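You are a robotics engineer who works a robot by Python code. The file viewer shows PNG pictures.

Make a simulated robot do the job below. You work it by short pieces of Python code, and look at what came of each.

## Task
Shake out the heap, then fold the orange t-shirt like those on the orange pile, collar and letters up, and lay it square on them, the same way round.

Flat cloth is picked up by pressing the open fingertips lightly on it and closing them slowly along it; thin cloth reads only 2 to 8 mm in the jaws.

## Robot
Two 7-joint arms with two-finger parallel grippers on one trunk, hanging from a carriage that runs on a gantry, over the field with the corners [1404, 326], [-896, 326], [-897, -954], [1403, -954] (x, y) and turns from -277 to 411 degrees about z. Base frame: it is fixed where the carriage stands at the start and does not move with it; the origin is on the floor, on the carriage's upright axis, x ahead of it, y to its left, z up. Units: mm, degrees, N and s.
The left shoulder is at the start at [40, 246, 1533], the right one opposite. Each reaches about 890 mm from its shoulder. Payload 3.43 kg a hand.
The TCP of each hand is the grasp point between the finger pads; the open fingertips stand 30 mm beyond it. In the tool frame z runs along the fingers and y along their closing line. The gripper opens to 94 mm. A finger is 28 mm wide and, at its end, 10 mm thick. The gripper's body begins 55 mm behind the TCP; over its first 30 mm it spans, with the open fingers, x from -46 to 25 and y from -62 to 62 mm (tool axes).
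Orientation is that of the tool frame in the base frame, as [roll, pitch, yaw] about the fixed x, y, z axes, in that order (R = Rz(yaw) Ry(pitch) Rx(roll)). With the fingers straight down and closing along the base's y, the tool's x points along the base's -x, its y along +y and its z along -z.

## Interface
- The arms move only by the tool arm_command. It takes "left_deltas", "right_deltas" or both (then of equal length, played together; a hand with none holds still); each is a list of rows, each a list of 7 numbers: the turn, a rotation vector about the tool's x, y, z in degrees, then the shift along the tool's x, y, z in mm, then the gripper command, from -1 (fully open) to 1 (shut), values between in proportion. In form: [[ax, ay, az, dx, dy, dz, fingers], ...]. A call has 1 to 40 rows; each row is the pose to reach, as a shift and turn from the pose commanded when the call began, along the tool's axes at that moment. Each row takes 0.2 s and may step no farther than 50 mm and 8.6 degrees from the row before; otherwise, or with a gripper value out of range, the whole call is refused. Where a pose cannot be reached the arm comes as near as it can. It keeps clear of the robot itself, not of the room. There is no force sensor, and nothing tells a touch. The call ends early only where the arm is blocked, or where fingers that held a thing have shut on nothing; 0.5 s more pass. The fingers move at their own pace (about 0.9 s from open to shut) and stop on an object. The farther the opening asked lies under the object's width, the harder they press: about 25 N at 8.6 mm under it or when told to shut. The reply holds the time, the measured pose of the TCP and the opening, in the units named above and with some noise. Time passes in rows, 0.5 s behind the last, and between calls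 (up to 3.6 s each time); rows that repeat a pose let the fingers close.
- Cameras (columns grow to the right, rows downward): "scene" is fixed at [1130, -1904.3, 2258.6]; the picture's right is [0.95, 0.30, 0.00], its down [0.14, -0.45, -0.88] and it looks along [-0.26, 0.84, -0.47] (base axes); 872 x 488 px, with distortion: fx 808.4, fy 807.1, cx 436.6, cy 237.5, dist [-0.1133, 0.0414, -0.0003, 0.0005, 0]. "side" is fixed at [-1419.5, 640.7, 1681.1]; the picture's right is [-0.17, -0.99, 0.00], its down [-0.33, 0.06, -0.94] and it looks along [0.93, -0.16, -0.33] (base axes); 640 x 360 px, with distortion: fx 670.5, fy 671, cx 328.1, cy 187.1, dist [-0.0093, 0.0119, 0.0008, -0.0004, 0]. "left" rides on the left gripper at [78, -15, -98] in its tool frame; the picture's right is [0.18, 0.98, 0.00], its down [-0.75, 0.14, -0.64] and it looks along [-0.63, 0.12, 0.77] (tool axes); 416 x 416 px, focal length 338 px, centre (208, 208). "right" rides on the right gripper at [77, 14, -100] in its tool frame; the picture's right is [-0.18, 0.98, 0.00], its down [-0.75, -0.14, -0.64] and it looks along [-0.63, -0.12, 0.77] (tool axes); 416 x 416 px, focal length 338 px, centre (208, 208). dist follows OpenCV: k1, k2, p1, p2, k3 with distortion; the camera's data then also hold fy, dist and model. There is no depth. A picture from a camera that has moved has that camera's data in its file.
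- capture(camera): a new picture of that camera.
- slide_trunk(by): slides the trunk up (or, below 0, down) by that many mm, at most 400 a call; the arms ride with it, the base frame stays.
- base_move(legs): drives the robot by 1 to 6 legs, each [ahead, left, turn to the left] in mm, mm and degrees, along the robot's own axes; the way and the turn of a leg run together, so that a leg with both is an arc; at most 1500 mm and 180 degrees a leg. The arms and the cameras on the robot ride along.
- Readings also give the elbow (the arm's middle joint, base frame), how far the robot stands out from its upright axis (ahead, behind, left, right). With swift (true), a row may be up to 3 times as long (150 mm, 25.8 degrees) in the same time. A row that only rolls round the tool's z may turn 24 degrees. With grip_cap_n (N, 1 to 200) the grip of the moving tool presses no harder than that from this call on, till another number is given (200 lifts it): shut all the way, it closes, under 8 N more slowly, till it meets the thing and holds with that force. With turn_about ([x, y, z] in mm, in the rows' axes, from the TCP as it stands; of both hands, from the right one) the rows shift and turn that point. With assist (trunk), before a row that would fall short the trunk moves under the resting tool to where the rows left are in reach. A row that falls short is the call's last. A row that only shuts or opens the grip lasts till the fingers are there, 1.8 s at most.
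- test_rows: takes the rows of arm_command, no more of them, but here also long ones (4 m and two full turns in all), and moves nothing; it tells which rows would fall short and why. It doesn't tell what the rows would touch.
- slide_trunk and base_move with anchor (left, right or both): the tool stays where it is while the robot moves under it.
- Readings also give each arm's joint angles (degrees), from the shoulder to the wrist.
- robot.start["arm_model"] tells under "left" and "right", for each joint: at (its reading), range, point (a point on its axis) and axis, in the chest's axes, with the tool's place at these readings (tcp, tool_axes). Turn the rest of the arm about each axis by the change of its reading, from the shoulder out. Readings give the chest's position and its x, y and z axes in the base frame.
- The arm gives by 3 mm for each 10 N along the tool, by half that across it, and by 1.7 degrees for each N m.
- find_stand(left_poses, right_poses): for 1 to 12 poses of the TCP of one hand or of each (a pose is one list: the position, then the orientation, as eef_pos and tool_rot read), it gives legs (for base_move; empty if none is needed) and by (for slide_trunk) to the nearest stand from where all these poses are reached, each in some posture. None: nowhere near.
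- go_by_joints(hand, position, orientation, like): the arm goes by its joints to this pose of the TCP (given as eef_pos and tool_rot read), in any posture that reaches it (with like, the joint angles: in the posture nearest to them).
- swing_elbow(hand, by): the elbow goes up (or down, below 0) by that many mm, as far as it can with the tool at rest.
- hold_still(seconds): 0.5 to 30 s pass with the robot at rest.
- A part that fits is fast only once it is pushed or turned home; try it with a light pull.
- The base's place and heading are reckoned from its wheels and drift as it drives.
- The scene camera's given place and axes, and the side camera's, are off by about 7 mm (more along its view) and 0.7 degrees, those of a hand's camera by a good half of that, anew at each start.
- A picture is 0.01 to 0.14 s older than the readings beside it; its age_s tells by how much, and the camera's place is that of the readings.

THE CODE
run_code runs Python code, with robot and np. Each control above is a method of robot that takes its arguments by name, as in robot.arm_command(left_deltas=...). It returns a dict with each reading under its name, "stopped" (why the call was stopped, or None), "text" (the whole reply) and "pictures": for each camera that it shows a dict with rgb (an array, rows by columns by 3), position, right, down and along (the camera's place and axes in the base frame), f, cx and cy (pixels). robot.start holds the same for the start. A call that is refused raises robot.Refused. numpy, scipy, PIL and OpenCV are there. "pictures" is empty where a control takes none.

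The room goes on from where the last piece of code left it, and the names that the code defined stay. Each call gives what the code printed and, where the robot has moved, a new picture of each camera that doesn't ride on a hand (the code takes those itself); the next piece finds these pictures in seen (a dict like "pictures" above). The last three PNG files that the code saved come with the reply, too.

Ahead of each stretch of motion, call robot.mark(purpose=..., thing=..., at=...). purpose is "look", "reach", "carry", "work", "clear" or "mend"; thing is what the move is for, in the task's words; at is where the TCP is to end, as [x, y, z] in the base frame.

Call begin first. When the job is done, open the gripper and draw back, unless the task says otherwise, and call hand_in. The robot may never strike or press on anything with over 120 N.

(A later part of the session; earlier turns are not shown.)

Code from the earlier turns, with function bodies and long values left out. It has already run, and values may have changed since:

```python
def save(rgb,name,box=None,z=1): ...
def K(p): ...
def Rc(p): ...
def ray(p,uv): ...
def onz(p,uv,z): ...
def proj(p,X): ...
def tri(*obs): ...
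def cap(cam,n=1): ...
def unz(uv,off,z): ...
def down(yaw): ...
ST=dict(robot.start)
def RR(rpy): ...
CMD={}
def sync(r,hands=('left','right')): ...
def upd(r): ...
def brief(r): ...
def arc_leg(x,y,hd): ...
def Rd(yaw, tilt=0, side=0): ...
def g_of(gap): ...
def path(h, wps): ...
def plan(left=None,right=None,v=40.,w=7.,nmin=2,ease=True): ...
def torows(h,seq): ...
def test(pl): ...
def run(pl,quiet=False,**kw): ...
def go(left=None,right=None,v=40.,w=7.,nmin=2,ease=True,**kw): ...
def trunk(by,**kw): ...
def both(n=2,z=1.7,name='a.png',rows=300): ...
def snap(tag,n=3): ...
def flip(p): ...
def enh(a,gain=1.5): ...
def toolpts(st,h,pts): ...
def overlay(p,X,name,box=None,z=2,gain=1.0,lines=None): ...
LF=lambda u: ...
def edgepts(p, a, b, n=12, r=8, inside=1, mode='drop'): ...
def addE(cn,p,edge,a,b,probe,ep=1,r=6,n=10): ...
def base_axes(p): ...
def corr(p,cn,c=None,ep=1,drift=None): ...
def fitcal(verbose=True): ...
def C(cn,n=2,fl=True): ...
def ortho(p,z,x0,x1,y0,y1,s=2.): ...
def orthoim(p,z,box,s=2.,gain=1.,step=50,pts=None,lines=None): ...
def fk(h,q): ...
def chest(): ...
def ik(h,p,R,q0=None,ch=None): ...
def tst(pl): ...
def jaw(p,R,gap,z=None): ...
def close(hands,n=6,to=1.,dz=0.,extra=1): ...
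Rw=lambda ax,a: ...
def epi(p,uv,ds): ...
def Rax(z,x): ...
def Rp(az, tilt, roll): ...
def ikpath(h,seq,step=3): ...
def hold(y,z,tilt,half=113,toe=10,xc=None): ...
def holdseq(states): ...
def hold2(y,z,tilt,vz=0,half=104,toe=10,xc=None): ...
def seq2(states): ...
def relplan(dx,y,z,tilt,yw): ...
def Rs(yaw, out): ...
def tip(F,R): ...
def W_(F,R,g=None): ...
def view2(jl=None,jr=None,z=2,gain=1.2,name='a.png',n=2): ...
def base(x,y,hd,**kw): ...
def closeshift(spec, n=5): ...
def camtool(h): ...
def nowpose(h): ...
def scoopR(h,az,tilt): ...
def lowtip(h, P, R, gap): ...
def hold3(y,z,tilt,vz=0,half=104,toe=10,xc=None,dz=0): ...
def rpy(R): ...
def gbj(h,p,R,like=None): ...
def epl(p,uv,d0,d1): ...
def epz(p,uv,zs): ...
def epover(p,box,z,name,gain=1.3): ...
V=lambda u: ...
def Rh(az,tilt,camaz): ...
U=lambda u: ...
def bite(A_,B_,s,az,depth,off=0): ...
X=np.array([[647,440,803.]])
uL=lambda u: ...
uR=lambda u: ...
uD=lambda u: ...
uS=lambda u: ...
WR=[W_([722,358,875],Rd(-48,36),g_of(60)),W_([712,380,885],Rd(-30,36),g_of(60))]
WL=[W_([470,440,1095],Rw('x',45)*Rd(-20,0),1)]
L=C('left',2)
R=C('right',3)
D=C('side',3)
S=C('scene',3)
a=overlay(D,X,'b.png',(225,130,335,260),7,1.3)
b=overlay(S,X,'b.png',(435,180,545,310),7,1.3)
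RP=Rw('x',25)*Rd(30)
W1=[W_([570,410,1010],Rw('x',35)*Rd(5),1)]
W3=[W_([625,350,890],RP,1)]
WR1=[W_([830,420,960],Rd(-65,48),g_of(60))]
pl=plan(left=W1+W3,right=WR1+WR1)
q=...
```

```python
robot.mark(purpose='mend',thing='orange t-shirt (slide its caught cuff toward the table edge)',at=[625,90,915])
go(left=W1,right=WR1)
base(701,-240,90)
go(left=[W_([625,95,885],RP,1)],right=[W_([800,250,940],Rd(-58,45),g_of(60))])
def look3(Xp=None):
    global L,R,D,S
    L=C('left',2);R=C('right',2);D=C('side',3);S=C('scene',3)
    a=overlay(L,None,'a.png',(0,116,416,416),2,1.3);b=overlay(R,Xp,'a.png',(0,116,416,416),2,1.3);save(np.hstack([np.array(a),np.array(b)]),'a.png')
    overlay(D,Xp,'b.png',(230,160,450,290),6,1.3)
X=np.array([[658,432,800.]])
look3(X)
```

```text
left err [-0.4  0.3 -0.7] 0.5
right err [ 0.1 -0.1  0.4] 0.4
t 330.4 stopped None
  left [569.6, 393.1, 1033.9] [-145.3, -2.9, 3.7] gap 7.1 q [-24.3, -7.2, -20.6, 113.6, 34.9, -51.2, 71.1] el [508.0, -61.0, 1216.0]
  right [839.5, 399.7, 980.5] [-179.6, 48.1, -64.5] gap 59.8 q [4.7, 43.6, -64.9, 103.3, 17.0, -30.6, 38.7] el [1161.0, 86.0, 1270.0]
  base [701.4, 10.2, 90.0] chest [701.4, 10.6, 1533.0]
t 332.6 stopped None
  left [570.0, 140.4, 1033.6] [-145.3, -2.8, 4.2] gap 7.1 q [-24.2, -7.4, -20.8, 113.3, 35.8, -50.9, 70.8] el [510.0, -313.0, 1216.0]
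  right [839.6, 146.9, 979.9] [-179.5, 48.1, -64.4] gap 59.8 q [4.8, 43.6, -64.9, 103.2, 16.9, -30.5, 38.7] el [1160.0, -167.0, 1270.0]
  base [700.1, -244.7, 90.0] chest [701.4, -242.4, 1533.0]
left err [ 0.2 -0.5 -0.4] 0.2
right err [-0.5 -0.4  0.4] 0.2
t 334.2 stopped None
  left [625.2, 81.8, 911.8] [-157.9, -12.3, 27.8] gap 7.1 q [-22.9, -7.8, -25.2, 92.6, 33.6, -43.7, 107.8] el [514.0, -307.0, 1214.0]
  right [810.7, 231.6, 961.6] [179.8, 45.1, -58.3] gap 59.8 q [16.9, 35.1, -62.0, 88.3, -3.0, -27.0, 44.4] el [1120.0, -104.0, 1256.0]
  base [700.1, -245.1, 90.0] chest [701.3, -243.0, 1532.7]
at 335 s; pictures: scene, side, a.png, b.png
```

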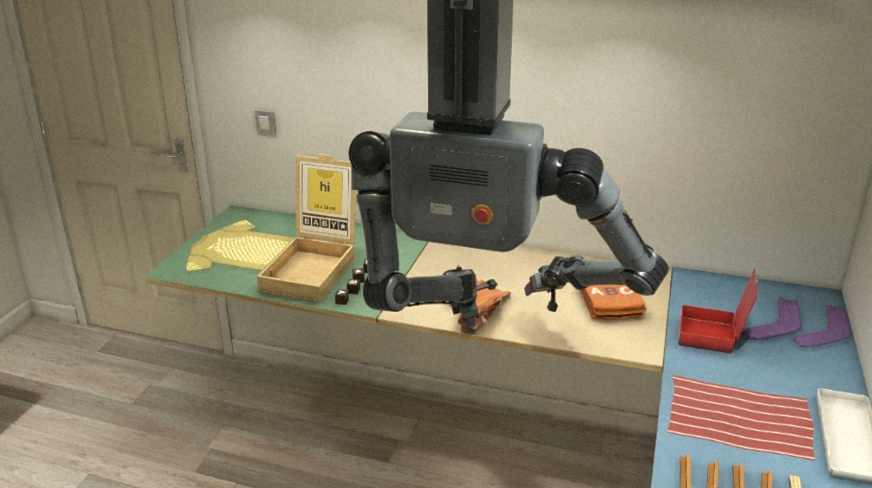

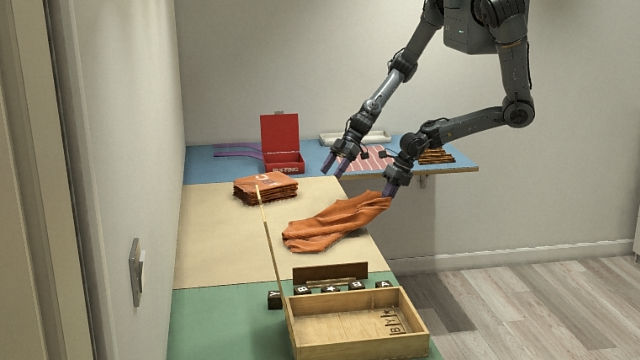

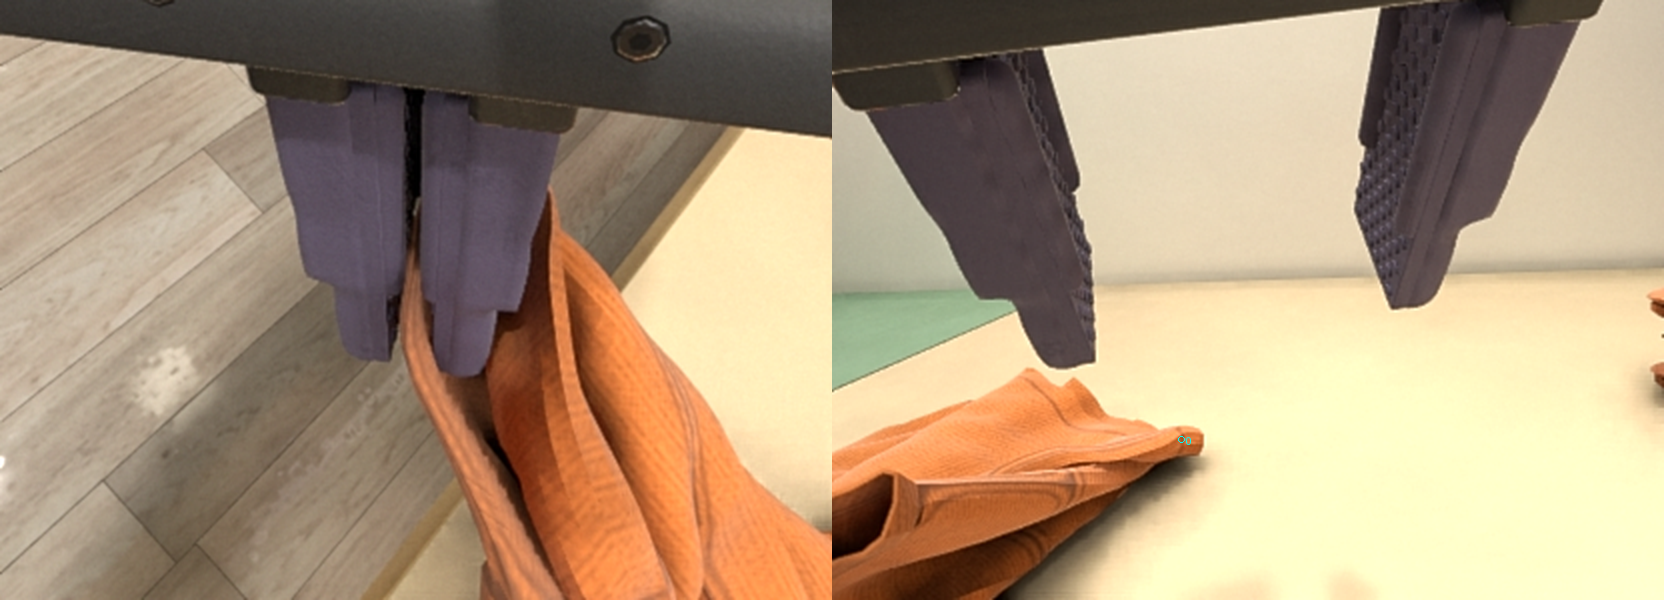

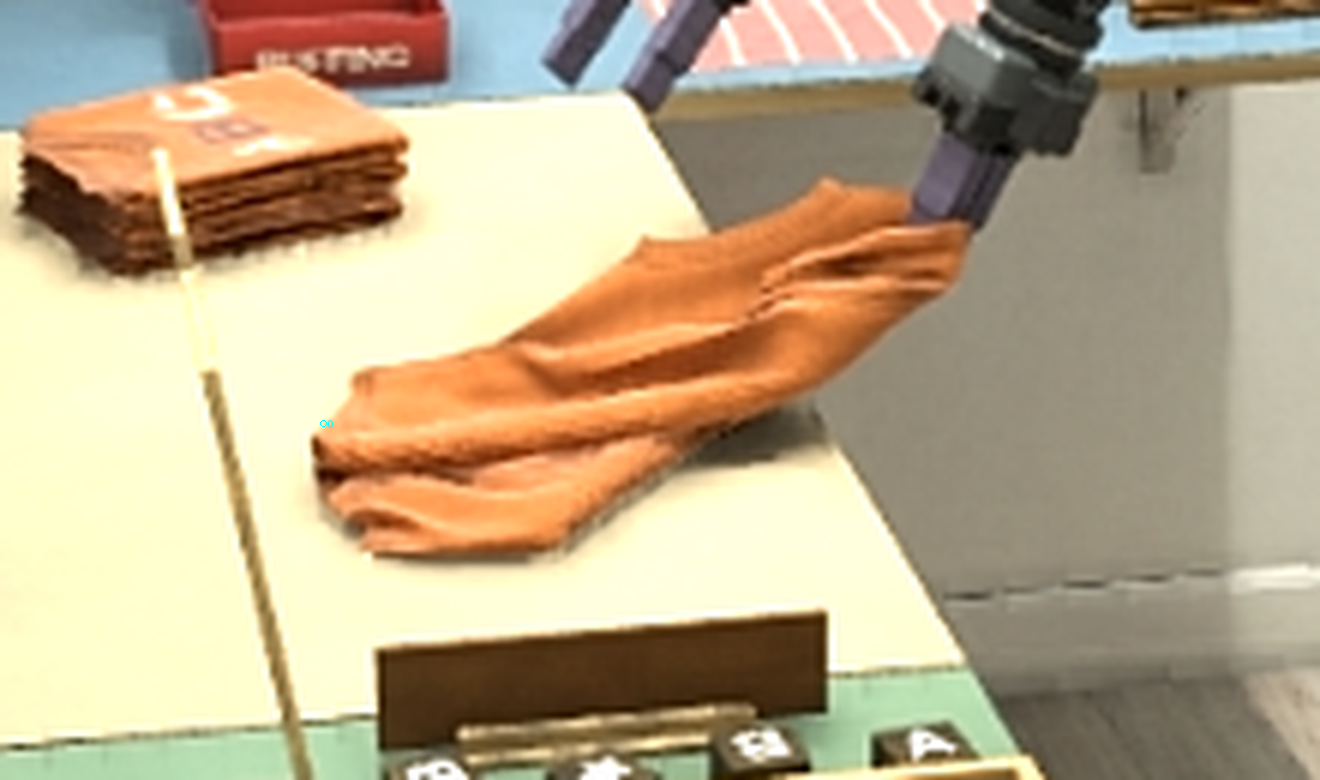

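```python
def rel(): return (np.array(ST['left_eef_pos'])-np.array(ST['chest position'])).round(1),ST['left_tool_rot']
print(rel())
r=robot.base_move(legs=[[-70,0,0]]);upd(r);sync(r);brief(r);print(rel())
look3(X)
overlay(S,X,'c.png',(440,265,540,365),8,1.3)
```

```text
(array([ -76.1,  324.8, -620.9]), [-157.9, -12.3, 27.8])
t 335.9 stopped None
  left [625.1, 17.3, 912.5] [-157.6, -12.5, 27.9] gap 7.1 q [-22.5, -8.0, -25.0, 92.3, 33.5, -43.5, 107.9] el [515.0, -374.1, 1214.0]
  right [811.2, 163.1, 962.4] [179.9, 45.2, -58.3] gap 59.8 q [16.8, 35.2, -62.0, 88.4, -2.9, -27.0, 44.5] el [1120.0, -174.0, 1257.0]
  base [703.9, -316.8, 90.0] chest [701.3, -312.0, 1532.7]
(array([ -76.2,  329.3, -620.2]), [-157.6, -12.5, 27.9])
at 336 s; pictures: scene, side, a.png, b.png, c.png
```

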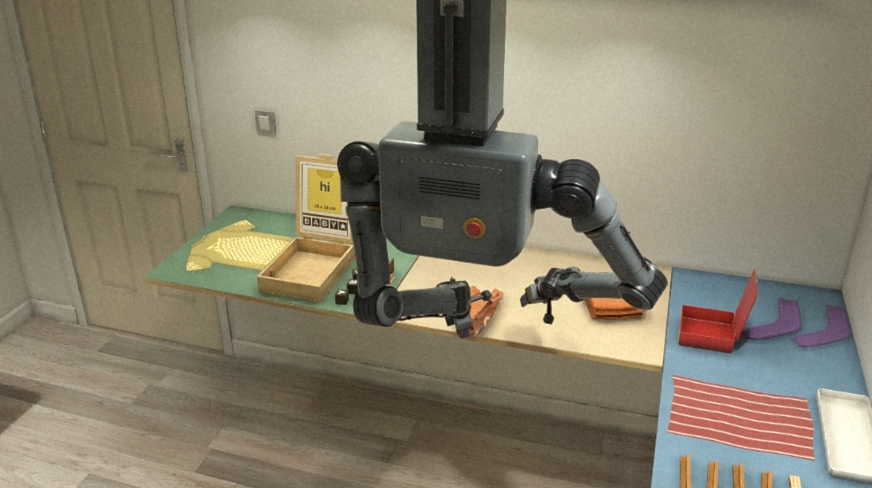

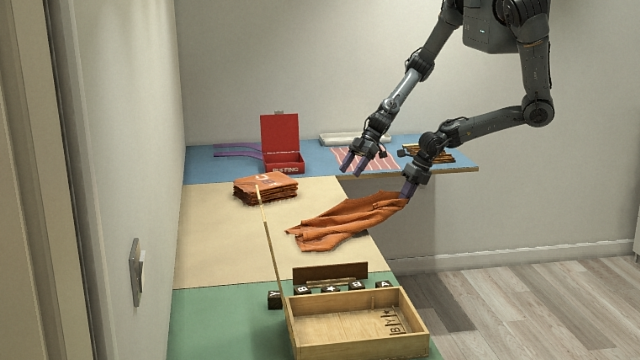

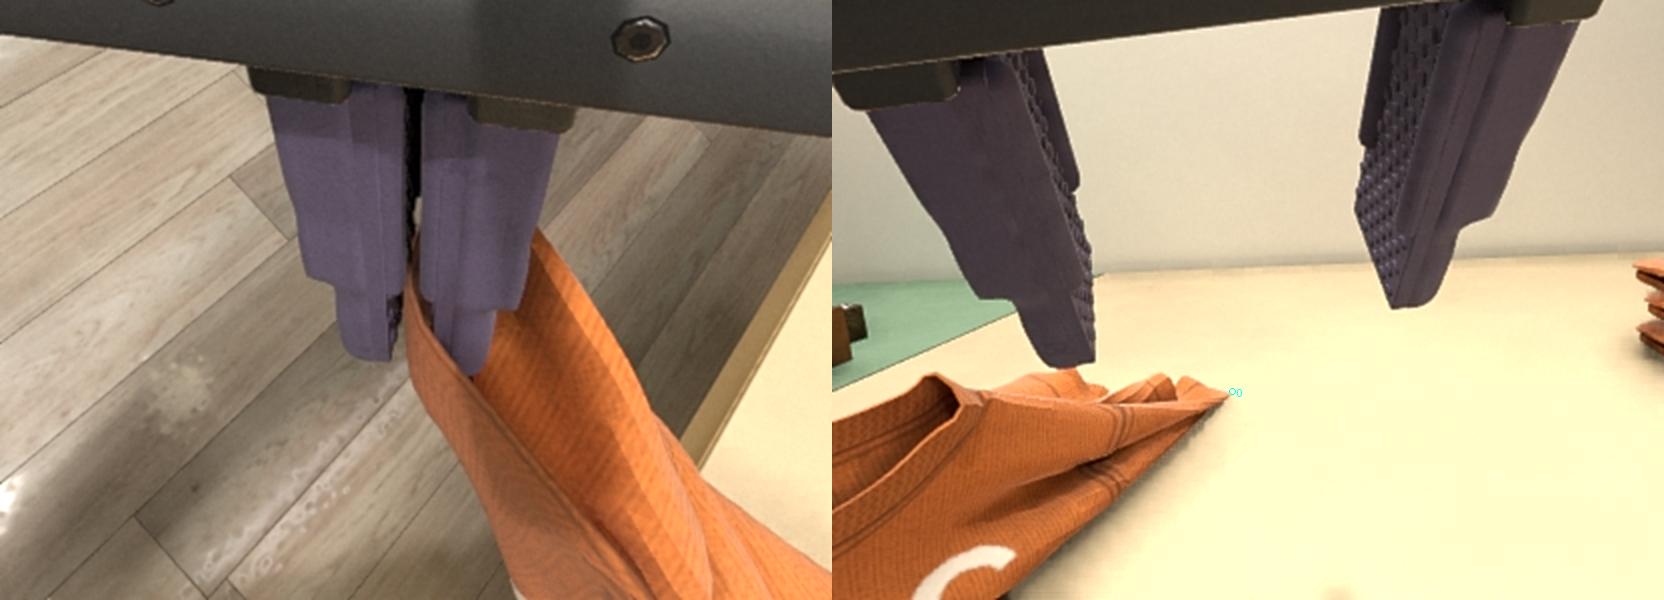

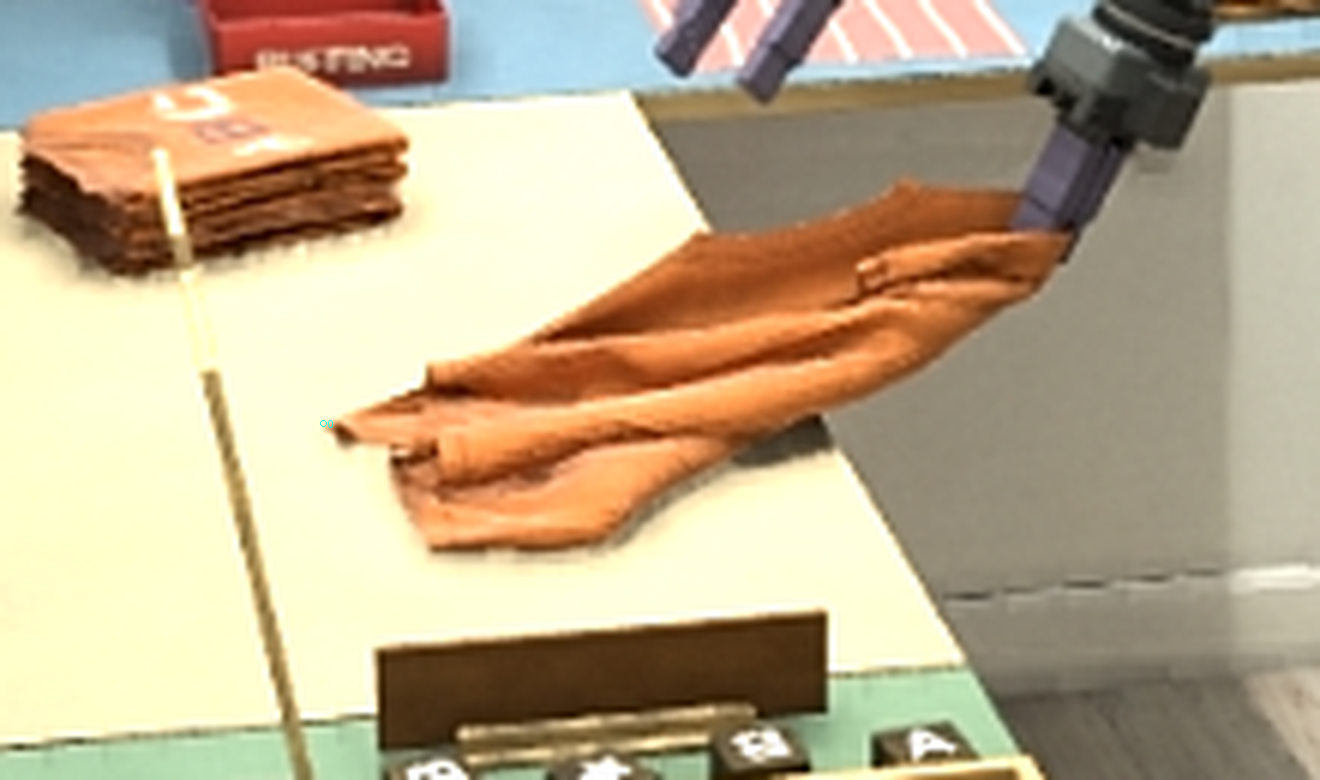

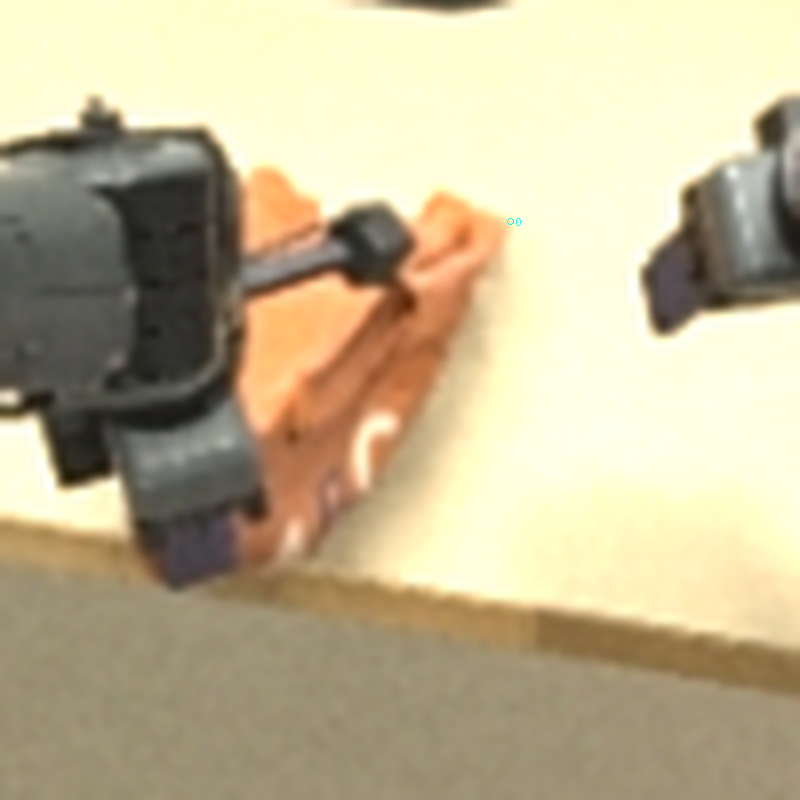

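```python
R1_=R
R=C('right',4);L=C('left',2)
r=robot.capture(camera='right');print({k:r[k] for k in r if k in('t','left_eef_pos','left_finger_gap','chest position')})
a=overlay(R1_,X,'a.png',(130,280,230,350),8,1.1);b=overlay(R,X,'a.png',(130,280,230,350),8,1.1);save(np.hstack([np.array(a),np.array(b)]),'a.png')
overlay(L,None,'b.png',(0,116,416,416),2,1.3)
```

```text
{}
at 336 s; pictures: a.png, b.png
```

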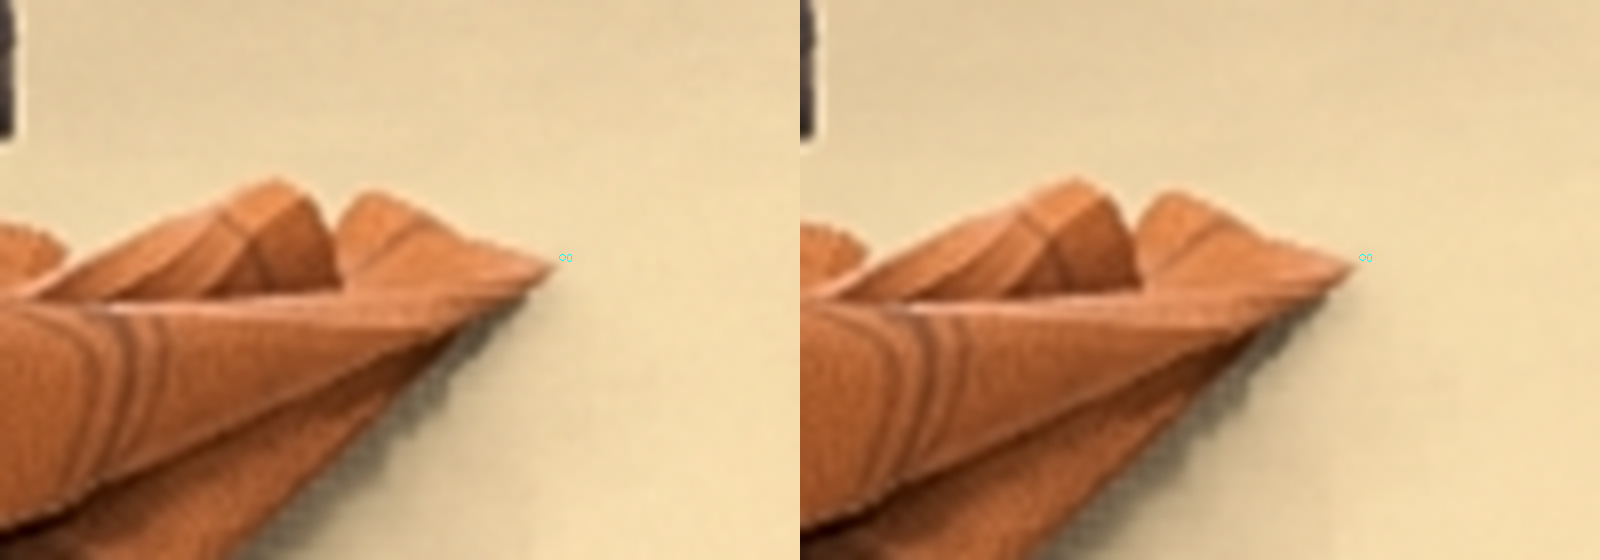

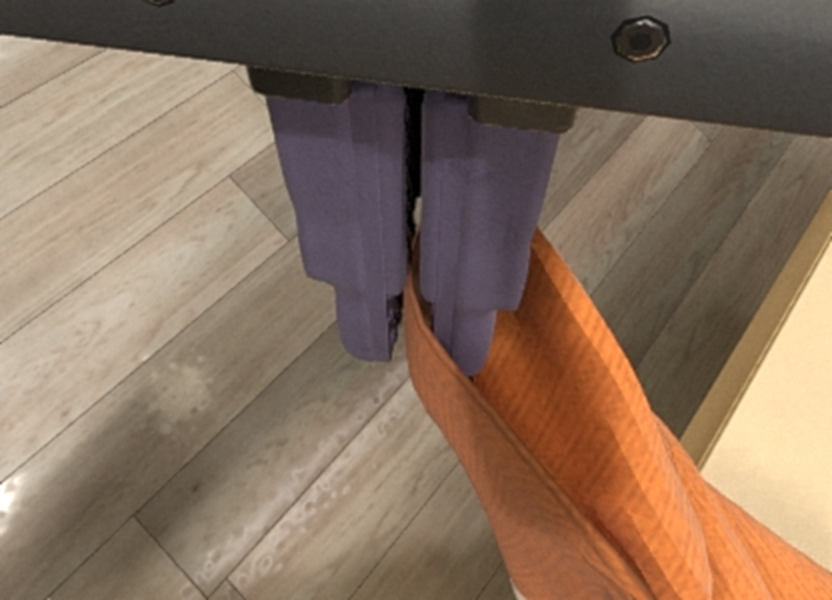

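```python
import linecache
D=C('side',5);S=C('scene',5)
U=lambda u:unz(u,(0,270),5)
overlay(R,None,'a.png',(0,270,240,416),5,1.1)
L0=L;L=R
pts=[(370,158),(550,170),(710,182),(850,178),(700,290),(700,400)]
zs=[805,820,835,850,865,880]
epover(D,(280,185,380,250),12,'b.png');epover(S,(470,280,520,335),16,'c.png')
for u in pts: print([x.round().tolist() for x in epz(R,U(u),zs)])
L=L0
```

```text
[[428.0, 436.0, 805.0], [467.0, 402.0, 820.0], [506.0, 368.0, 835.0], [544.0, 334.0, 850.0], [583.0, 300.0, 865.0], [622.0, 266.0, 880.0]]
[[505.0, 433.0, 805.0], [537.0, 399.0, 820.0], [569.0, 366.0, 835.0], [601.0, 332.0, 850.0], [633.0, 298.0, 865.0], [665.0, 265.0, 880.0]]
[[567.0, 430.0, 805.0], [593.0, 397.0, 820.0], [620.0, 363.0, 835.0], [646.0, 330.0, 850.0], [673.0, 296.0, 865.0], [699.0, 263.0, 880.0]]
[[609.0, 437.0, 805.0], [632.0, 403.0, 820.0], [655.0, 369.0, 835.0], [677.0, 335.0, 850.0], [700.0, 301.0, 865.0], [723.0, 267.0, 880.0]]
[[607.0, 368.0, 805.0], [630.0, 340.0, 820.0], [653.0, 312.0, 835.0], [676.0, 284.0, 850.0], [699.0, 256.0, 865.0], [722.0, 228.0, 880.0]]
[[640.0, 323.0, 805.0], [660.0, 299.0, 820.0], [680.0, 275.0, 835.0], [700.0, 251.0, 850.0], [720.0, 227.0, 865.0], [740.0, 203.0, 880.0]]
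at 336 s; pictures: a.png, b.png, c.png
```

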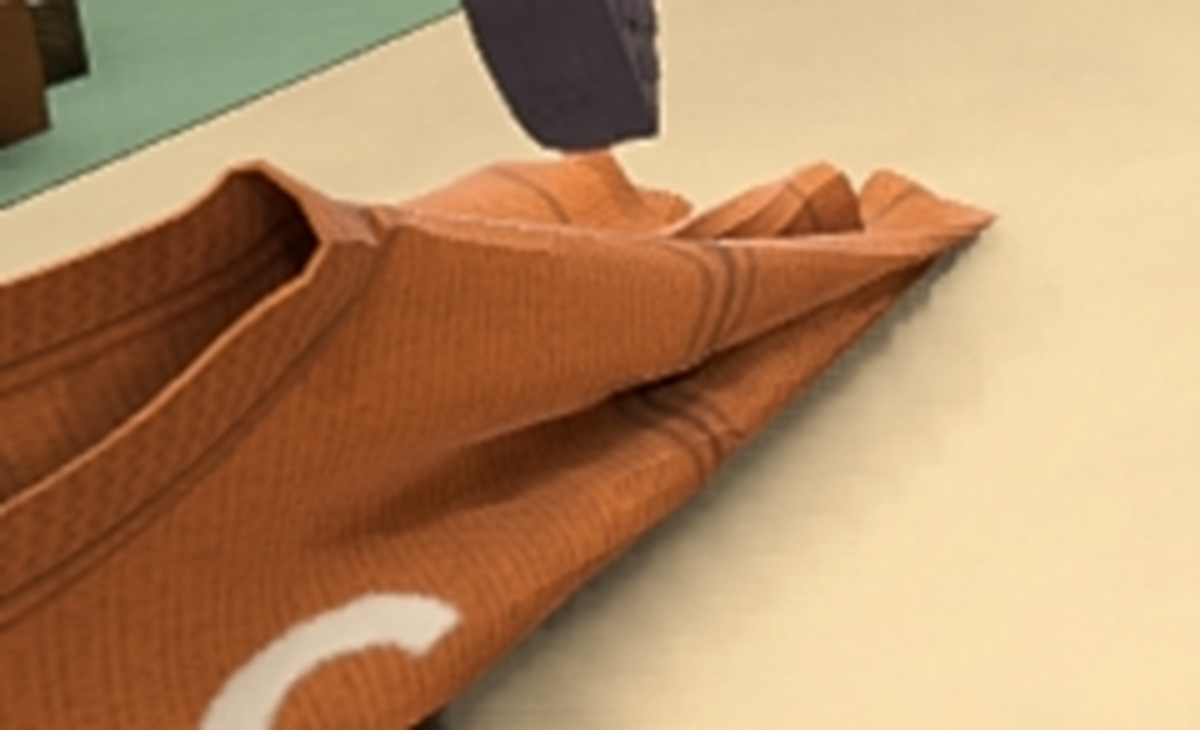

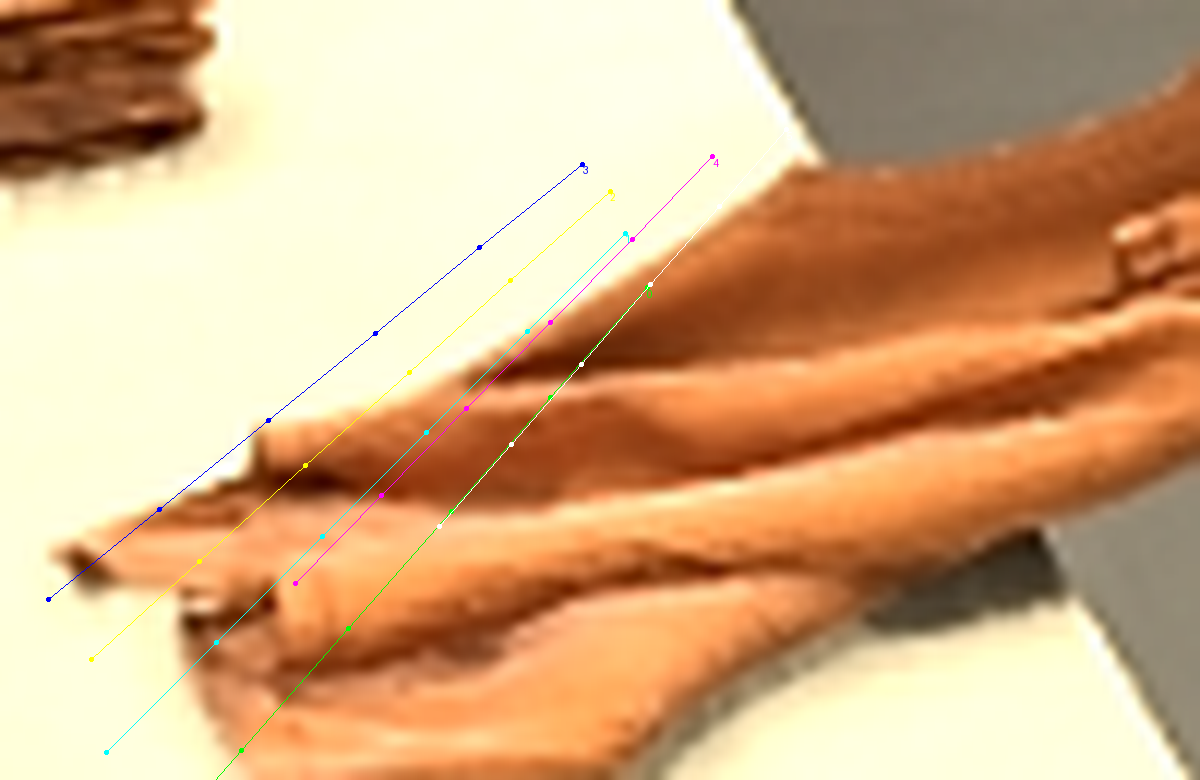

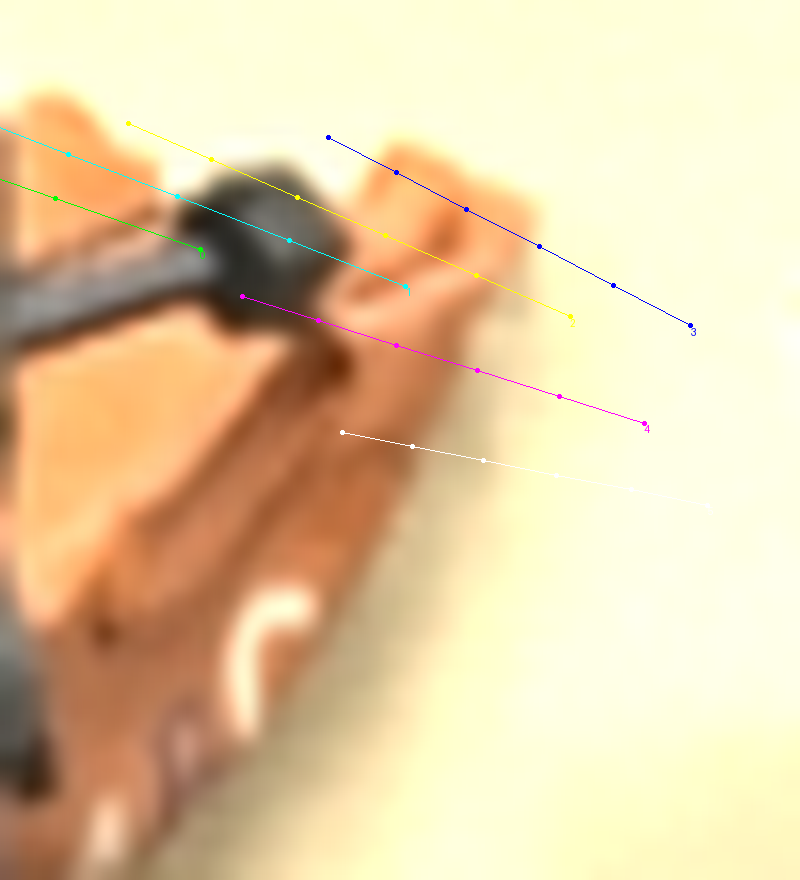

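```python
L0=L;L=R
pts=[(385,212),(560,232),(728,246),(700,360),(700,485)]
zs=[805,820,835,850,865,880]
epover(D,(280,185,380,250),12,'b.png');epover(S,(470,280,520,335),16,'c.png')
for u in pts: print([x.round().tolist() for x in epz(R,U(u),zs)])
L=L0
print(onz(R,U((995,218)),801),tri((R,U((995,218))),(D,unz((55,555),(280,185),12))))
```

```text
[[473.0, 399.0, 805.0], [508.0, 368.0, 820.0], [542.0, 338.0, 835.0], [577.0, 307.0, 850.0], [612.0, 276.0, 865.0], [647.0, 245.0, 880.0]]
[[543.0, 394.0, 805.0], [571.0, 363.0, 820.0], [600.0, 333.0, 835.0], [628.0, 303.0, 850.0], [657.0, 273.0, 865.0], [686.0, 242.0, 880.0]]
[[599.0, 392.0, 805.0], [623.0, 362.0, 820.0], [646.0, 332.0, 835.0], [670.0, 302.0, 850.0], [694.0, 272.0, 865.0], [717.0, 241.0, 880.0]]
[[629.0, 338.0, 805.0], [650.0, 312.0, 820.0], [671.0, 287.0, 835.0], [692.0, 262.0, 850.0], [713.0, 237.0, 865.0], [734.0, 211.0, 880.0]]
[[660.0, 295.0, 805.0], [678.0, 273.0, 820.0], [697.0, 252.0, 835.0], [715.0, 230.0, 850.0], [733.0, 209.0, 865.0], [751.0, 187.0, 880.0]]
[659.70112441 425.04193583 801.        ] (array([656.8, 430. , 798.4]), [0.3, 0.3])
at 336 s; pictures: b.png, c.png
```

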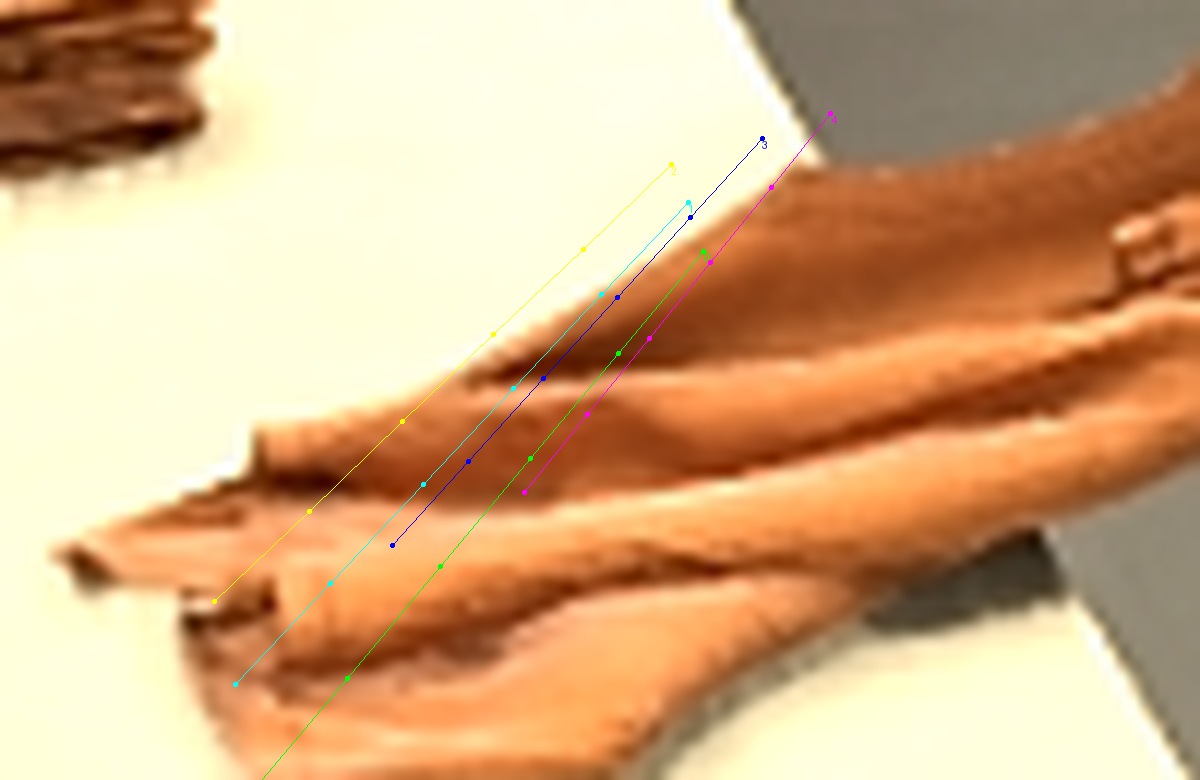

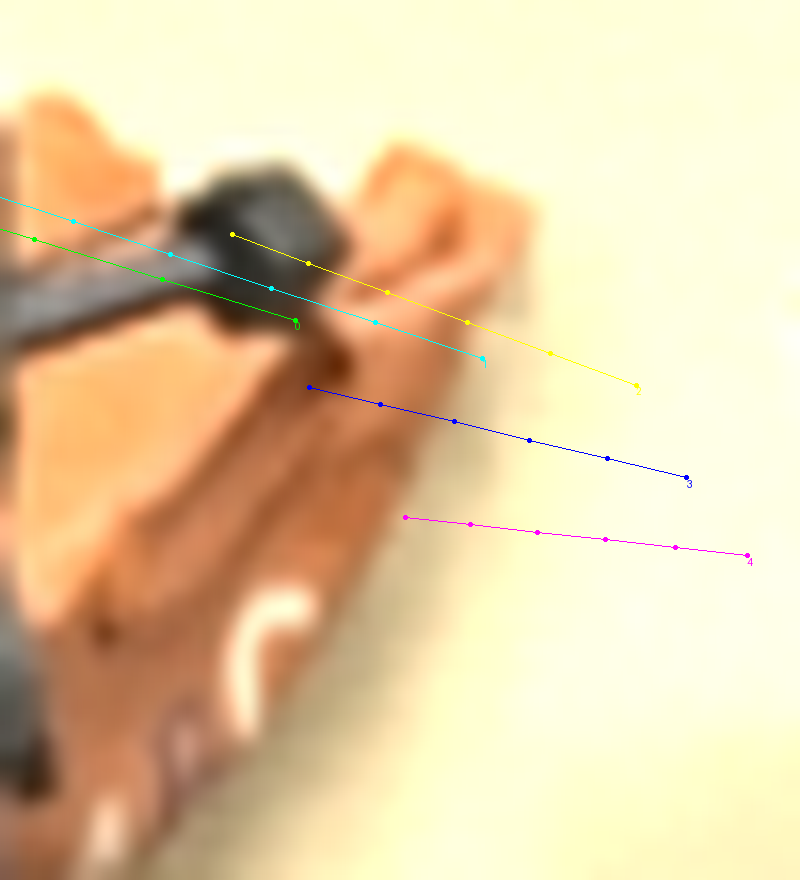

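```python
def chs(x,y,hd,z): return (np.array([x,y,z],float),Rw('z',hd))
print(chest())
Rt=Rd(90,0)
Ft=np.array([659,300,822.])
pL,RLc=CMD['left']
for st in [(760,-250,120,1413),(800,-220,125,1433),(820,-180,130,1453),(850,-150,135,1473),(880,-100,145,1500)]:
    ch=chs(*st)
    print(st,'L',ik('left',pL,RLc,ch=ch))
    for Rr in (Rd(90,0),Rw('x',15)*Rd(90)):
        print('    R',ik('right',tip(Ft,Rr),Rr,q0=[20,10,-30,70,0,-70,-110],ch=ch),ik('right',tip(Ft+[0,0,70],Rr),Rr,q0=[20,10,-30,70,0,-70,-110],ch=ch)[:2])
```

```text
(array([ 701.3, -312. , 1532.7]), Rotation.from_matrix(array([[ 3.99934628e-04, -9.99999915e-01, -1.00259907e-04],
                            [ 9.99999075e-01,  4.00064628e-04, -1.29997879e-03],
                            [ 1.30001879e-03, -9.97399074e-05,  9.99999150e-01]])))
(760, -250, 120, 1413) L (array([-18.,   1., -48., 111.,  47., -64.,  86.]), 0.0, array([ 584., -404., 1084.]))
    R (array([  18.,   -0.,   -5.,   67.,  -17.,  -85., -128.]), 0.0, array([ 881.,   23., 1101.])) (array([  17.,   -3.,   -4.,   80.,  -11.,  -97., -134.]), 0.0)
    R (array([  13.,   10.,  -24.,   77.,  -10.,  -77., -117.]), 0.0, array([ 939.,   22., 1093.])) (array([  12.,    8.,  -19.,   89.,   -9.,  -88., -122.]), 0.0)
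(800, -220, 125, 1433) L (array([-23.,   3., -39., 112.,  28., -63.,  92.]), 0.0, array([ 643., -418., 1112.]))
    R (array([  15.,   -0.,   -7.,   68.,  -15.,  -83., -124.]), 0.0, array([ 907.,   48., 1114.])) (array([  13.,   -2.,   -5.,   82.,  -10.,  -95., -130.]), 0.0)
    R (array([  12.,   10.,  -27.,   77.,   -5.,  -76., -113.]), 0.0, array([ 962.,   59., 1110.])) (array([  10.,   10.,  -23.,   89.,   -6.,  -87., -117.]), 0.0)
(820, -180, 130, 1453) L (array([-28.,   3., -32., 112.,  14., -60.,  94.]), 0.0, array([ 693., -414., 1142.]))
    R (array([   9.,    1.,   -8.,   73.,  -12.,  -82., -120.]), 0.0, array([ 928.,   73., 1123.])) (array([   7.,   -1.,   -6.,   86.,   -7.,  -94., -126.]), 0.0)
    R (array([   8.,   12.,  -30.,   79.,   -1.,  -75., -109.]), 0.0, array([ 979.,   99., 1125.])) (array([   6.,   13.,  -27.,   92.,   -1.,  -86., -112.]), 0.0)
(850, -150, 135, 1473) L (array([-30.,   2., -24., 110.,  -1., -59.,  96.]), 0.0, array([ 750., -396., 1164.]))
    R (array([   7.,    1.,   -9.,   73.,  -10.,  -79., -116.]), 0.0, array([ 946.,  103., 1140.])) (array([   4.,   -1.,   -8.,   87.,   -6.,  -91., -122.]), 0.0)
    R (array([   7.,   12.,  -33.,   78.,    4.,  -73., -106.]), 0.0, array([ 988.,  136., 1143.])) (array([   5.,   14.,  -30.,   91.,    3.,  -85., -107.]), 0.0)
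(880, -100, 145, 1500) L (array([-27.,   2., -18., 105., -18., -57.,  98.]), 0.0, array([ 810., -356., 1185.]))
    R (array([   0.,    2.,   -8.,   76.,   -7.,  -76., -111.]), 0.0, array([ 965.,  148., 1161.])) (array([  -3.,    0.,   -7.,   90.,   -2.,  -87., -116.]), 0.0)
    R (array([   2.,   13.,  -33.,   78.,   10.,  -72., -101.]), 0.0, array([ 992.,  194., 1167.])) (array([   0.,   17.,  -33.,   93.,    9.,  -83., -101.]), 0.0)
at 336 s; pictures: none, as the robot has not moved
```

```python
ch=chs(880,-100,145,1533)
print(ik('left',pL,RLc,ch=ch));Rt=Rw('x',10)*Rd(90)
print(ik('right',tip(Ft,Rt),Rt,q0=[5,10,-30,70,0,-70,-100],ch=ch))
cp,cR=chest()
Ph=tip([690,300,935],Rt)
T=cR*ch[1].inv(); P0=cp+T.apply(Ph-ch[0]); R0=T*Rt
print(P0,R0.as_euler('xyz',degrees=True))
pl=plan(left=[(pL+[0,5,0],RLc,1),(pL+[0,9,0],RLc,1)],right=[([880,110,965],Rd(-15,15),g_of(55)),(P0,R0,g_of(50))]);t=tst(pl);print(t)
if 'every' in t:
    robot.mark(purpose='mend',thing='orange t-shirt (left shoulder, for a two-handed pull)',at=tip(Ft,Rt).round().tolist())
    run(pl)
    base(880,-100,145,anchor='left')
    look3(X)
```

```text
(array([-25.,   4., -20.,  98., -16., -51.,  99.]), 0.0, array([ 792., -356., 1213.]))
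(array([  3.,  10., -26.,  70.,   0., -67., -99.]), 0.0, array([ 975.,  186., 1198.]))
[915.92374972  70.73429544 964.76281447] [-179.94136351  -10.04739924   34.96687569]
every row is in reach
left err [-0.1  1.9 -0.6] 0.2
right err [-0.2 -1.5 -0.3] 0.3
t 340.2 stopped None
  left [625.0, 28.2, 911.9] [-157.4, -12.5, 28.0] gap 6.8 q [-20.9, -8.5, -24.4, 91.0, 33.2, -43.7, 107.9] el [518.0, -365.0, 1211.0]
  right [915.7, 69.2, 964.5] [180.0, -10.0, 34.7] gap 50.8 q [45.2, 37.5, -85.2, 92.1, -67.4, -44.6, 11.8] el [1129.0, -67.0, 1332.0]
  base [703.9, -317.1, 90.0] chest [701.3, -312.6, 1532.7]
t 348.4 stopped None
  left [628.0, 29.5, 911.5] [-157.4, -12.6, 28.0] gap 6.8 q [-24.4, 4.1, -21.1, 97.7, -14.6, -51.1, 98.9] el [789.0, -350.0, 1213.0]
  right [691.0, 300.6, 964.5] [179.9, -10.0, 89.6] gap 50.8 q [45.2, 37.5, -85.2, 92.0, -67.3, -44.6, 11.7] el [925.0, 396.0, 1332.0]
  base [876.6, -96.4, 144.8] chest [879.0, -94.9, 1533.1]
at 348 s; pictures: scene, side, a.png, b.png
```

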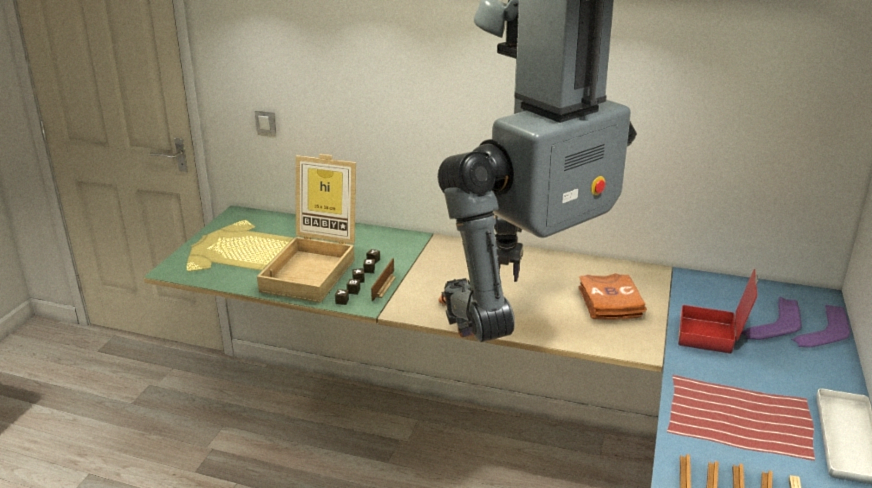

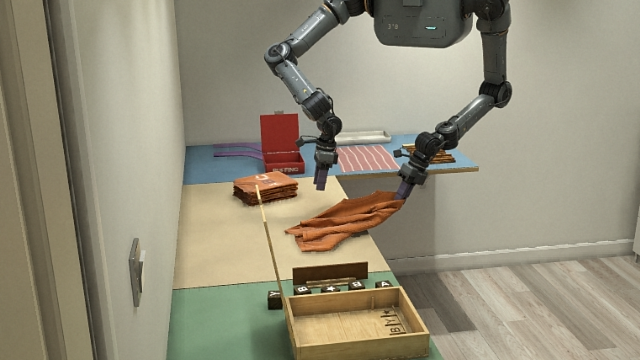

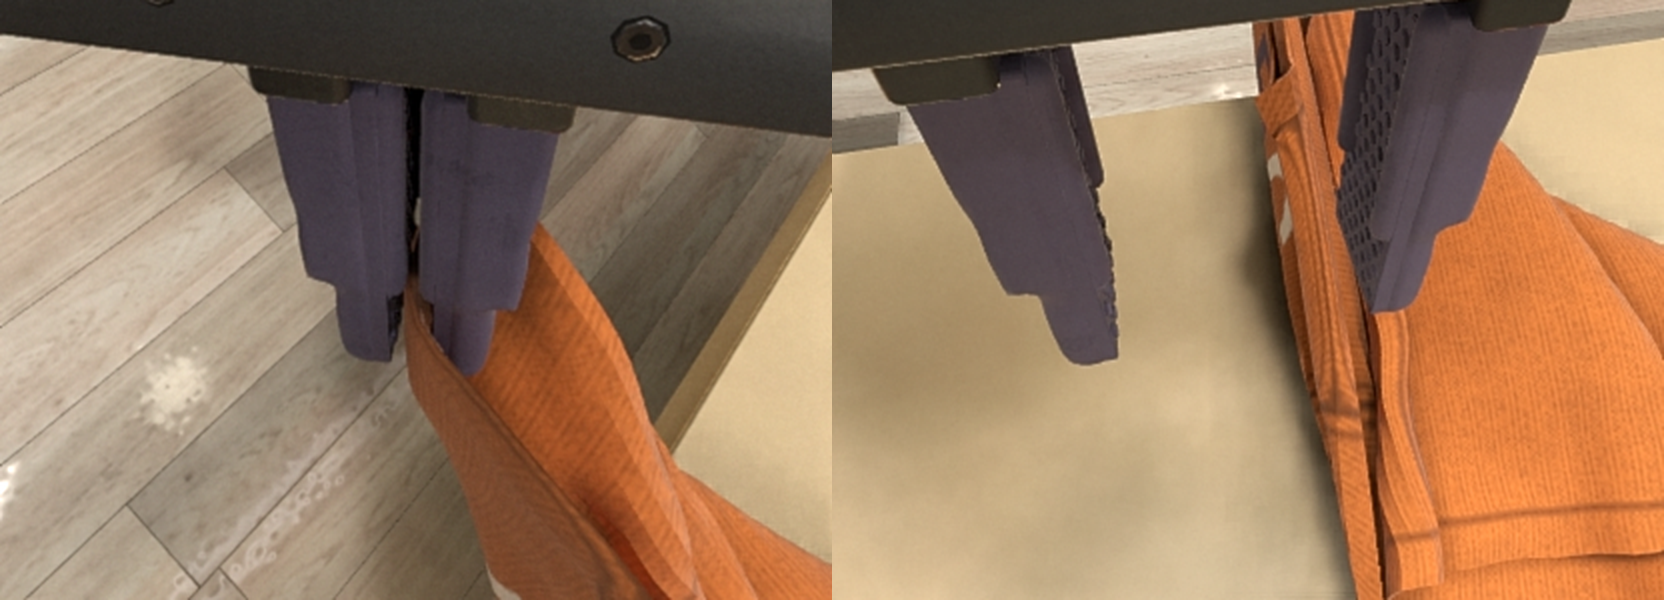

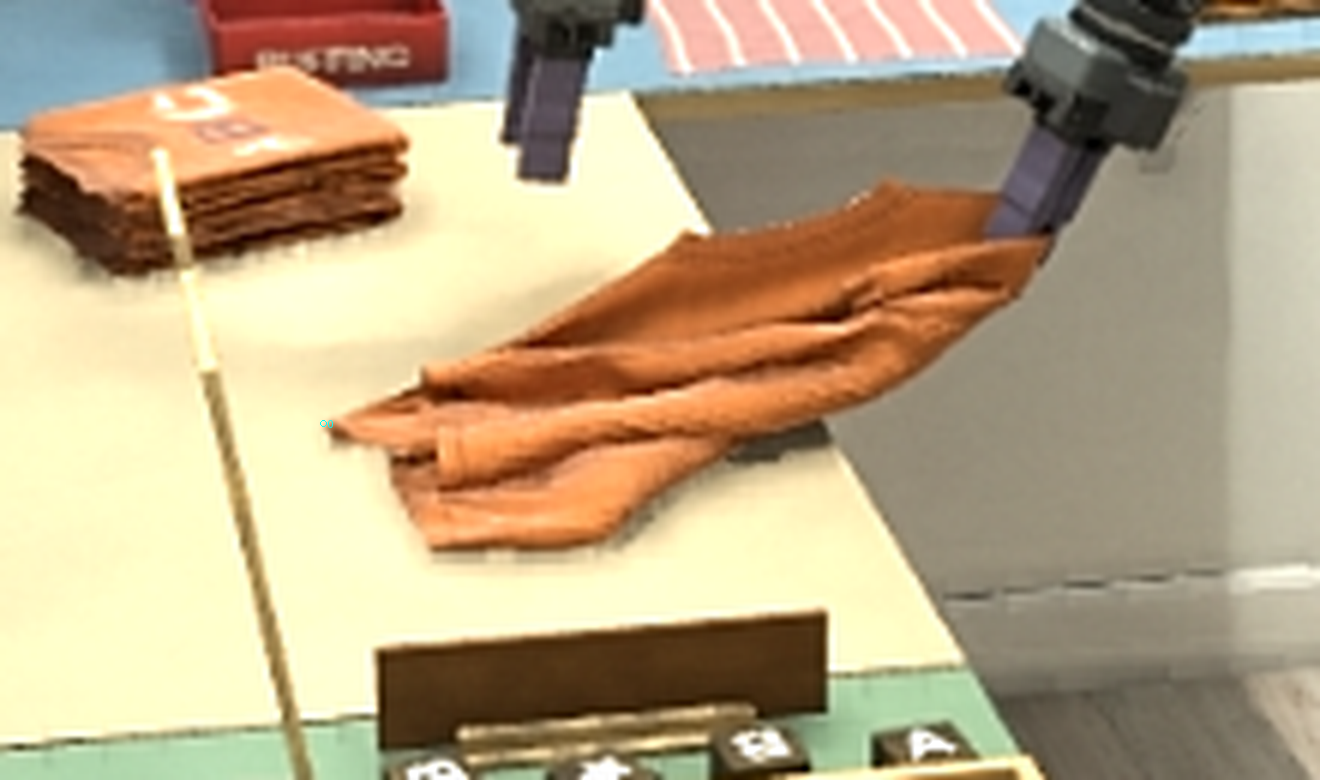

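```python
R=C('right',4);D=C('side',4)
overlay(R,None,'a.png',(170,130,330,416),4,1.2)
U=lambda u:unz(u,(170,130),4)
L0=L;L=R
pts=[(215,210),(270,430),(335,740),(420,620),(450,900)]
zs=[805,820,835,850,865,880]
epover(D,(280,185,380,250),12,'b.png')
for u in pts: print([x.round().tolist() for x in epz(R,U(u),zs)])
L=L0
```

```text
[[646.0, 184.0, 805.0], [649.0, 194.0, 820.0], [653.0, 204.0, 835.0], [656.0, 214.0, 850.0], [659.0, 224.0, 865.0], [663.0, 234.0, 880.0]]
[[647.0, 244.0, 805.0], [650.0, 250.0, 820.0], [653.0, 257.0, 835.0], [657.0, 263.0, 850.0], [660.0, 270.0, 865.0], [663.0, 277.0, 880.0]]
[[650.0, 311.0, 805.0], [653.0, 314.0, 820.0], [656.0, 316.0, 835.0], [659.0, 319.0, 850.0], [662.0, 322.0, 865.0], [665.0, 325.0, 880.0]]
[[627.0, 291.0, 805.0], [631.0, 295.0, 820.0], [635.0, 299.0, 835.0], [640.0, 303.0, 850.0], [644.0, 307.0, 865.0], [648.0, 311.0, 880.0]]
[[636.0, 343.0, 805.0], [640.0, 344.0, 820.0], [644.0, 345.0, 835.0], [648.0, 346.0, 850.0], [652.0, 347.0, 865.0], [656.0, 348.0, 880.0]]
at 348 s; pictures: a.png, b.png
```

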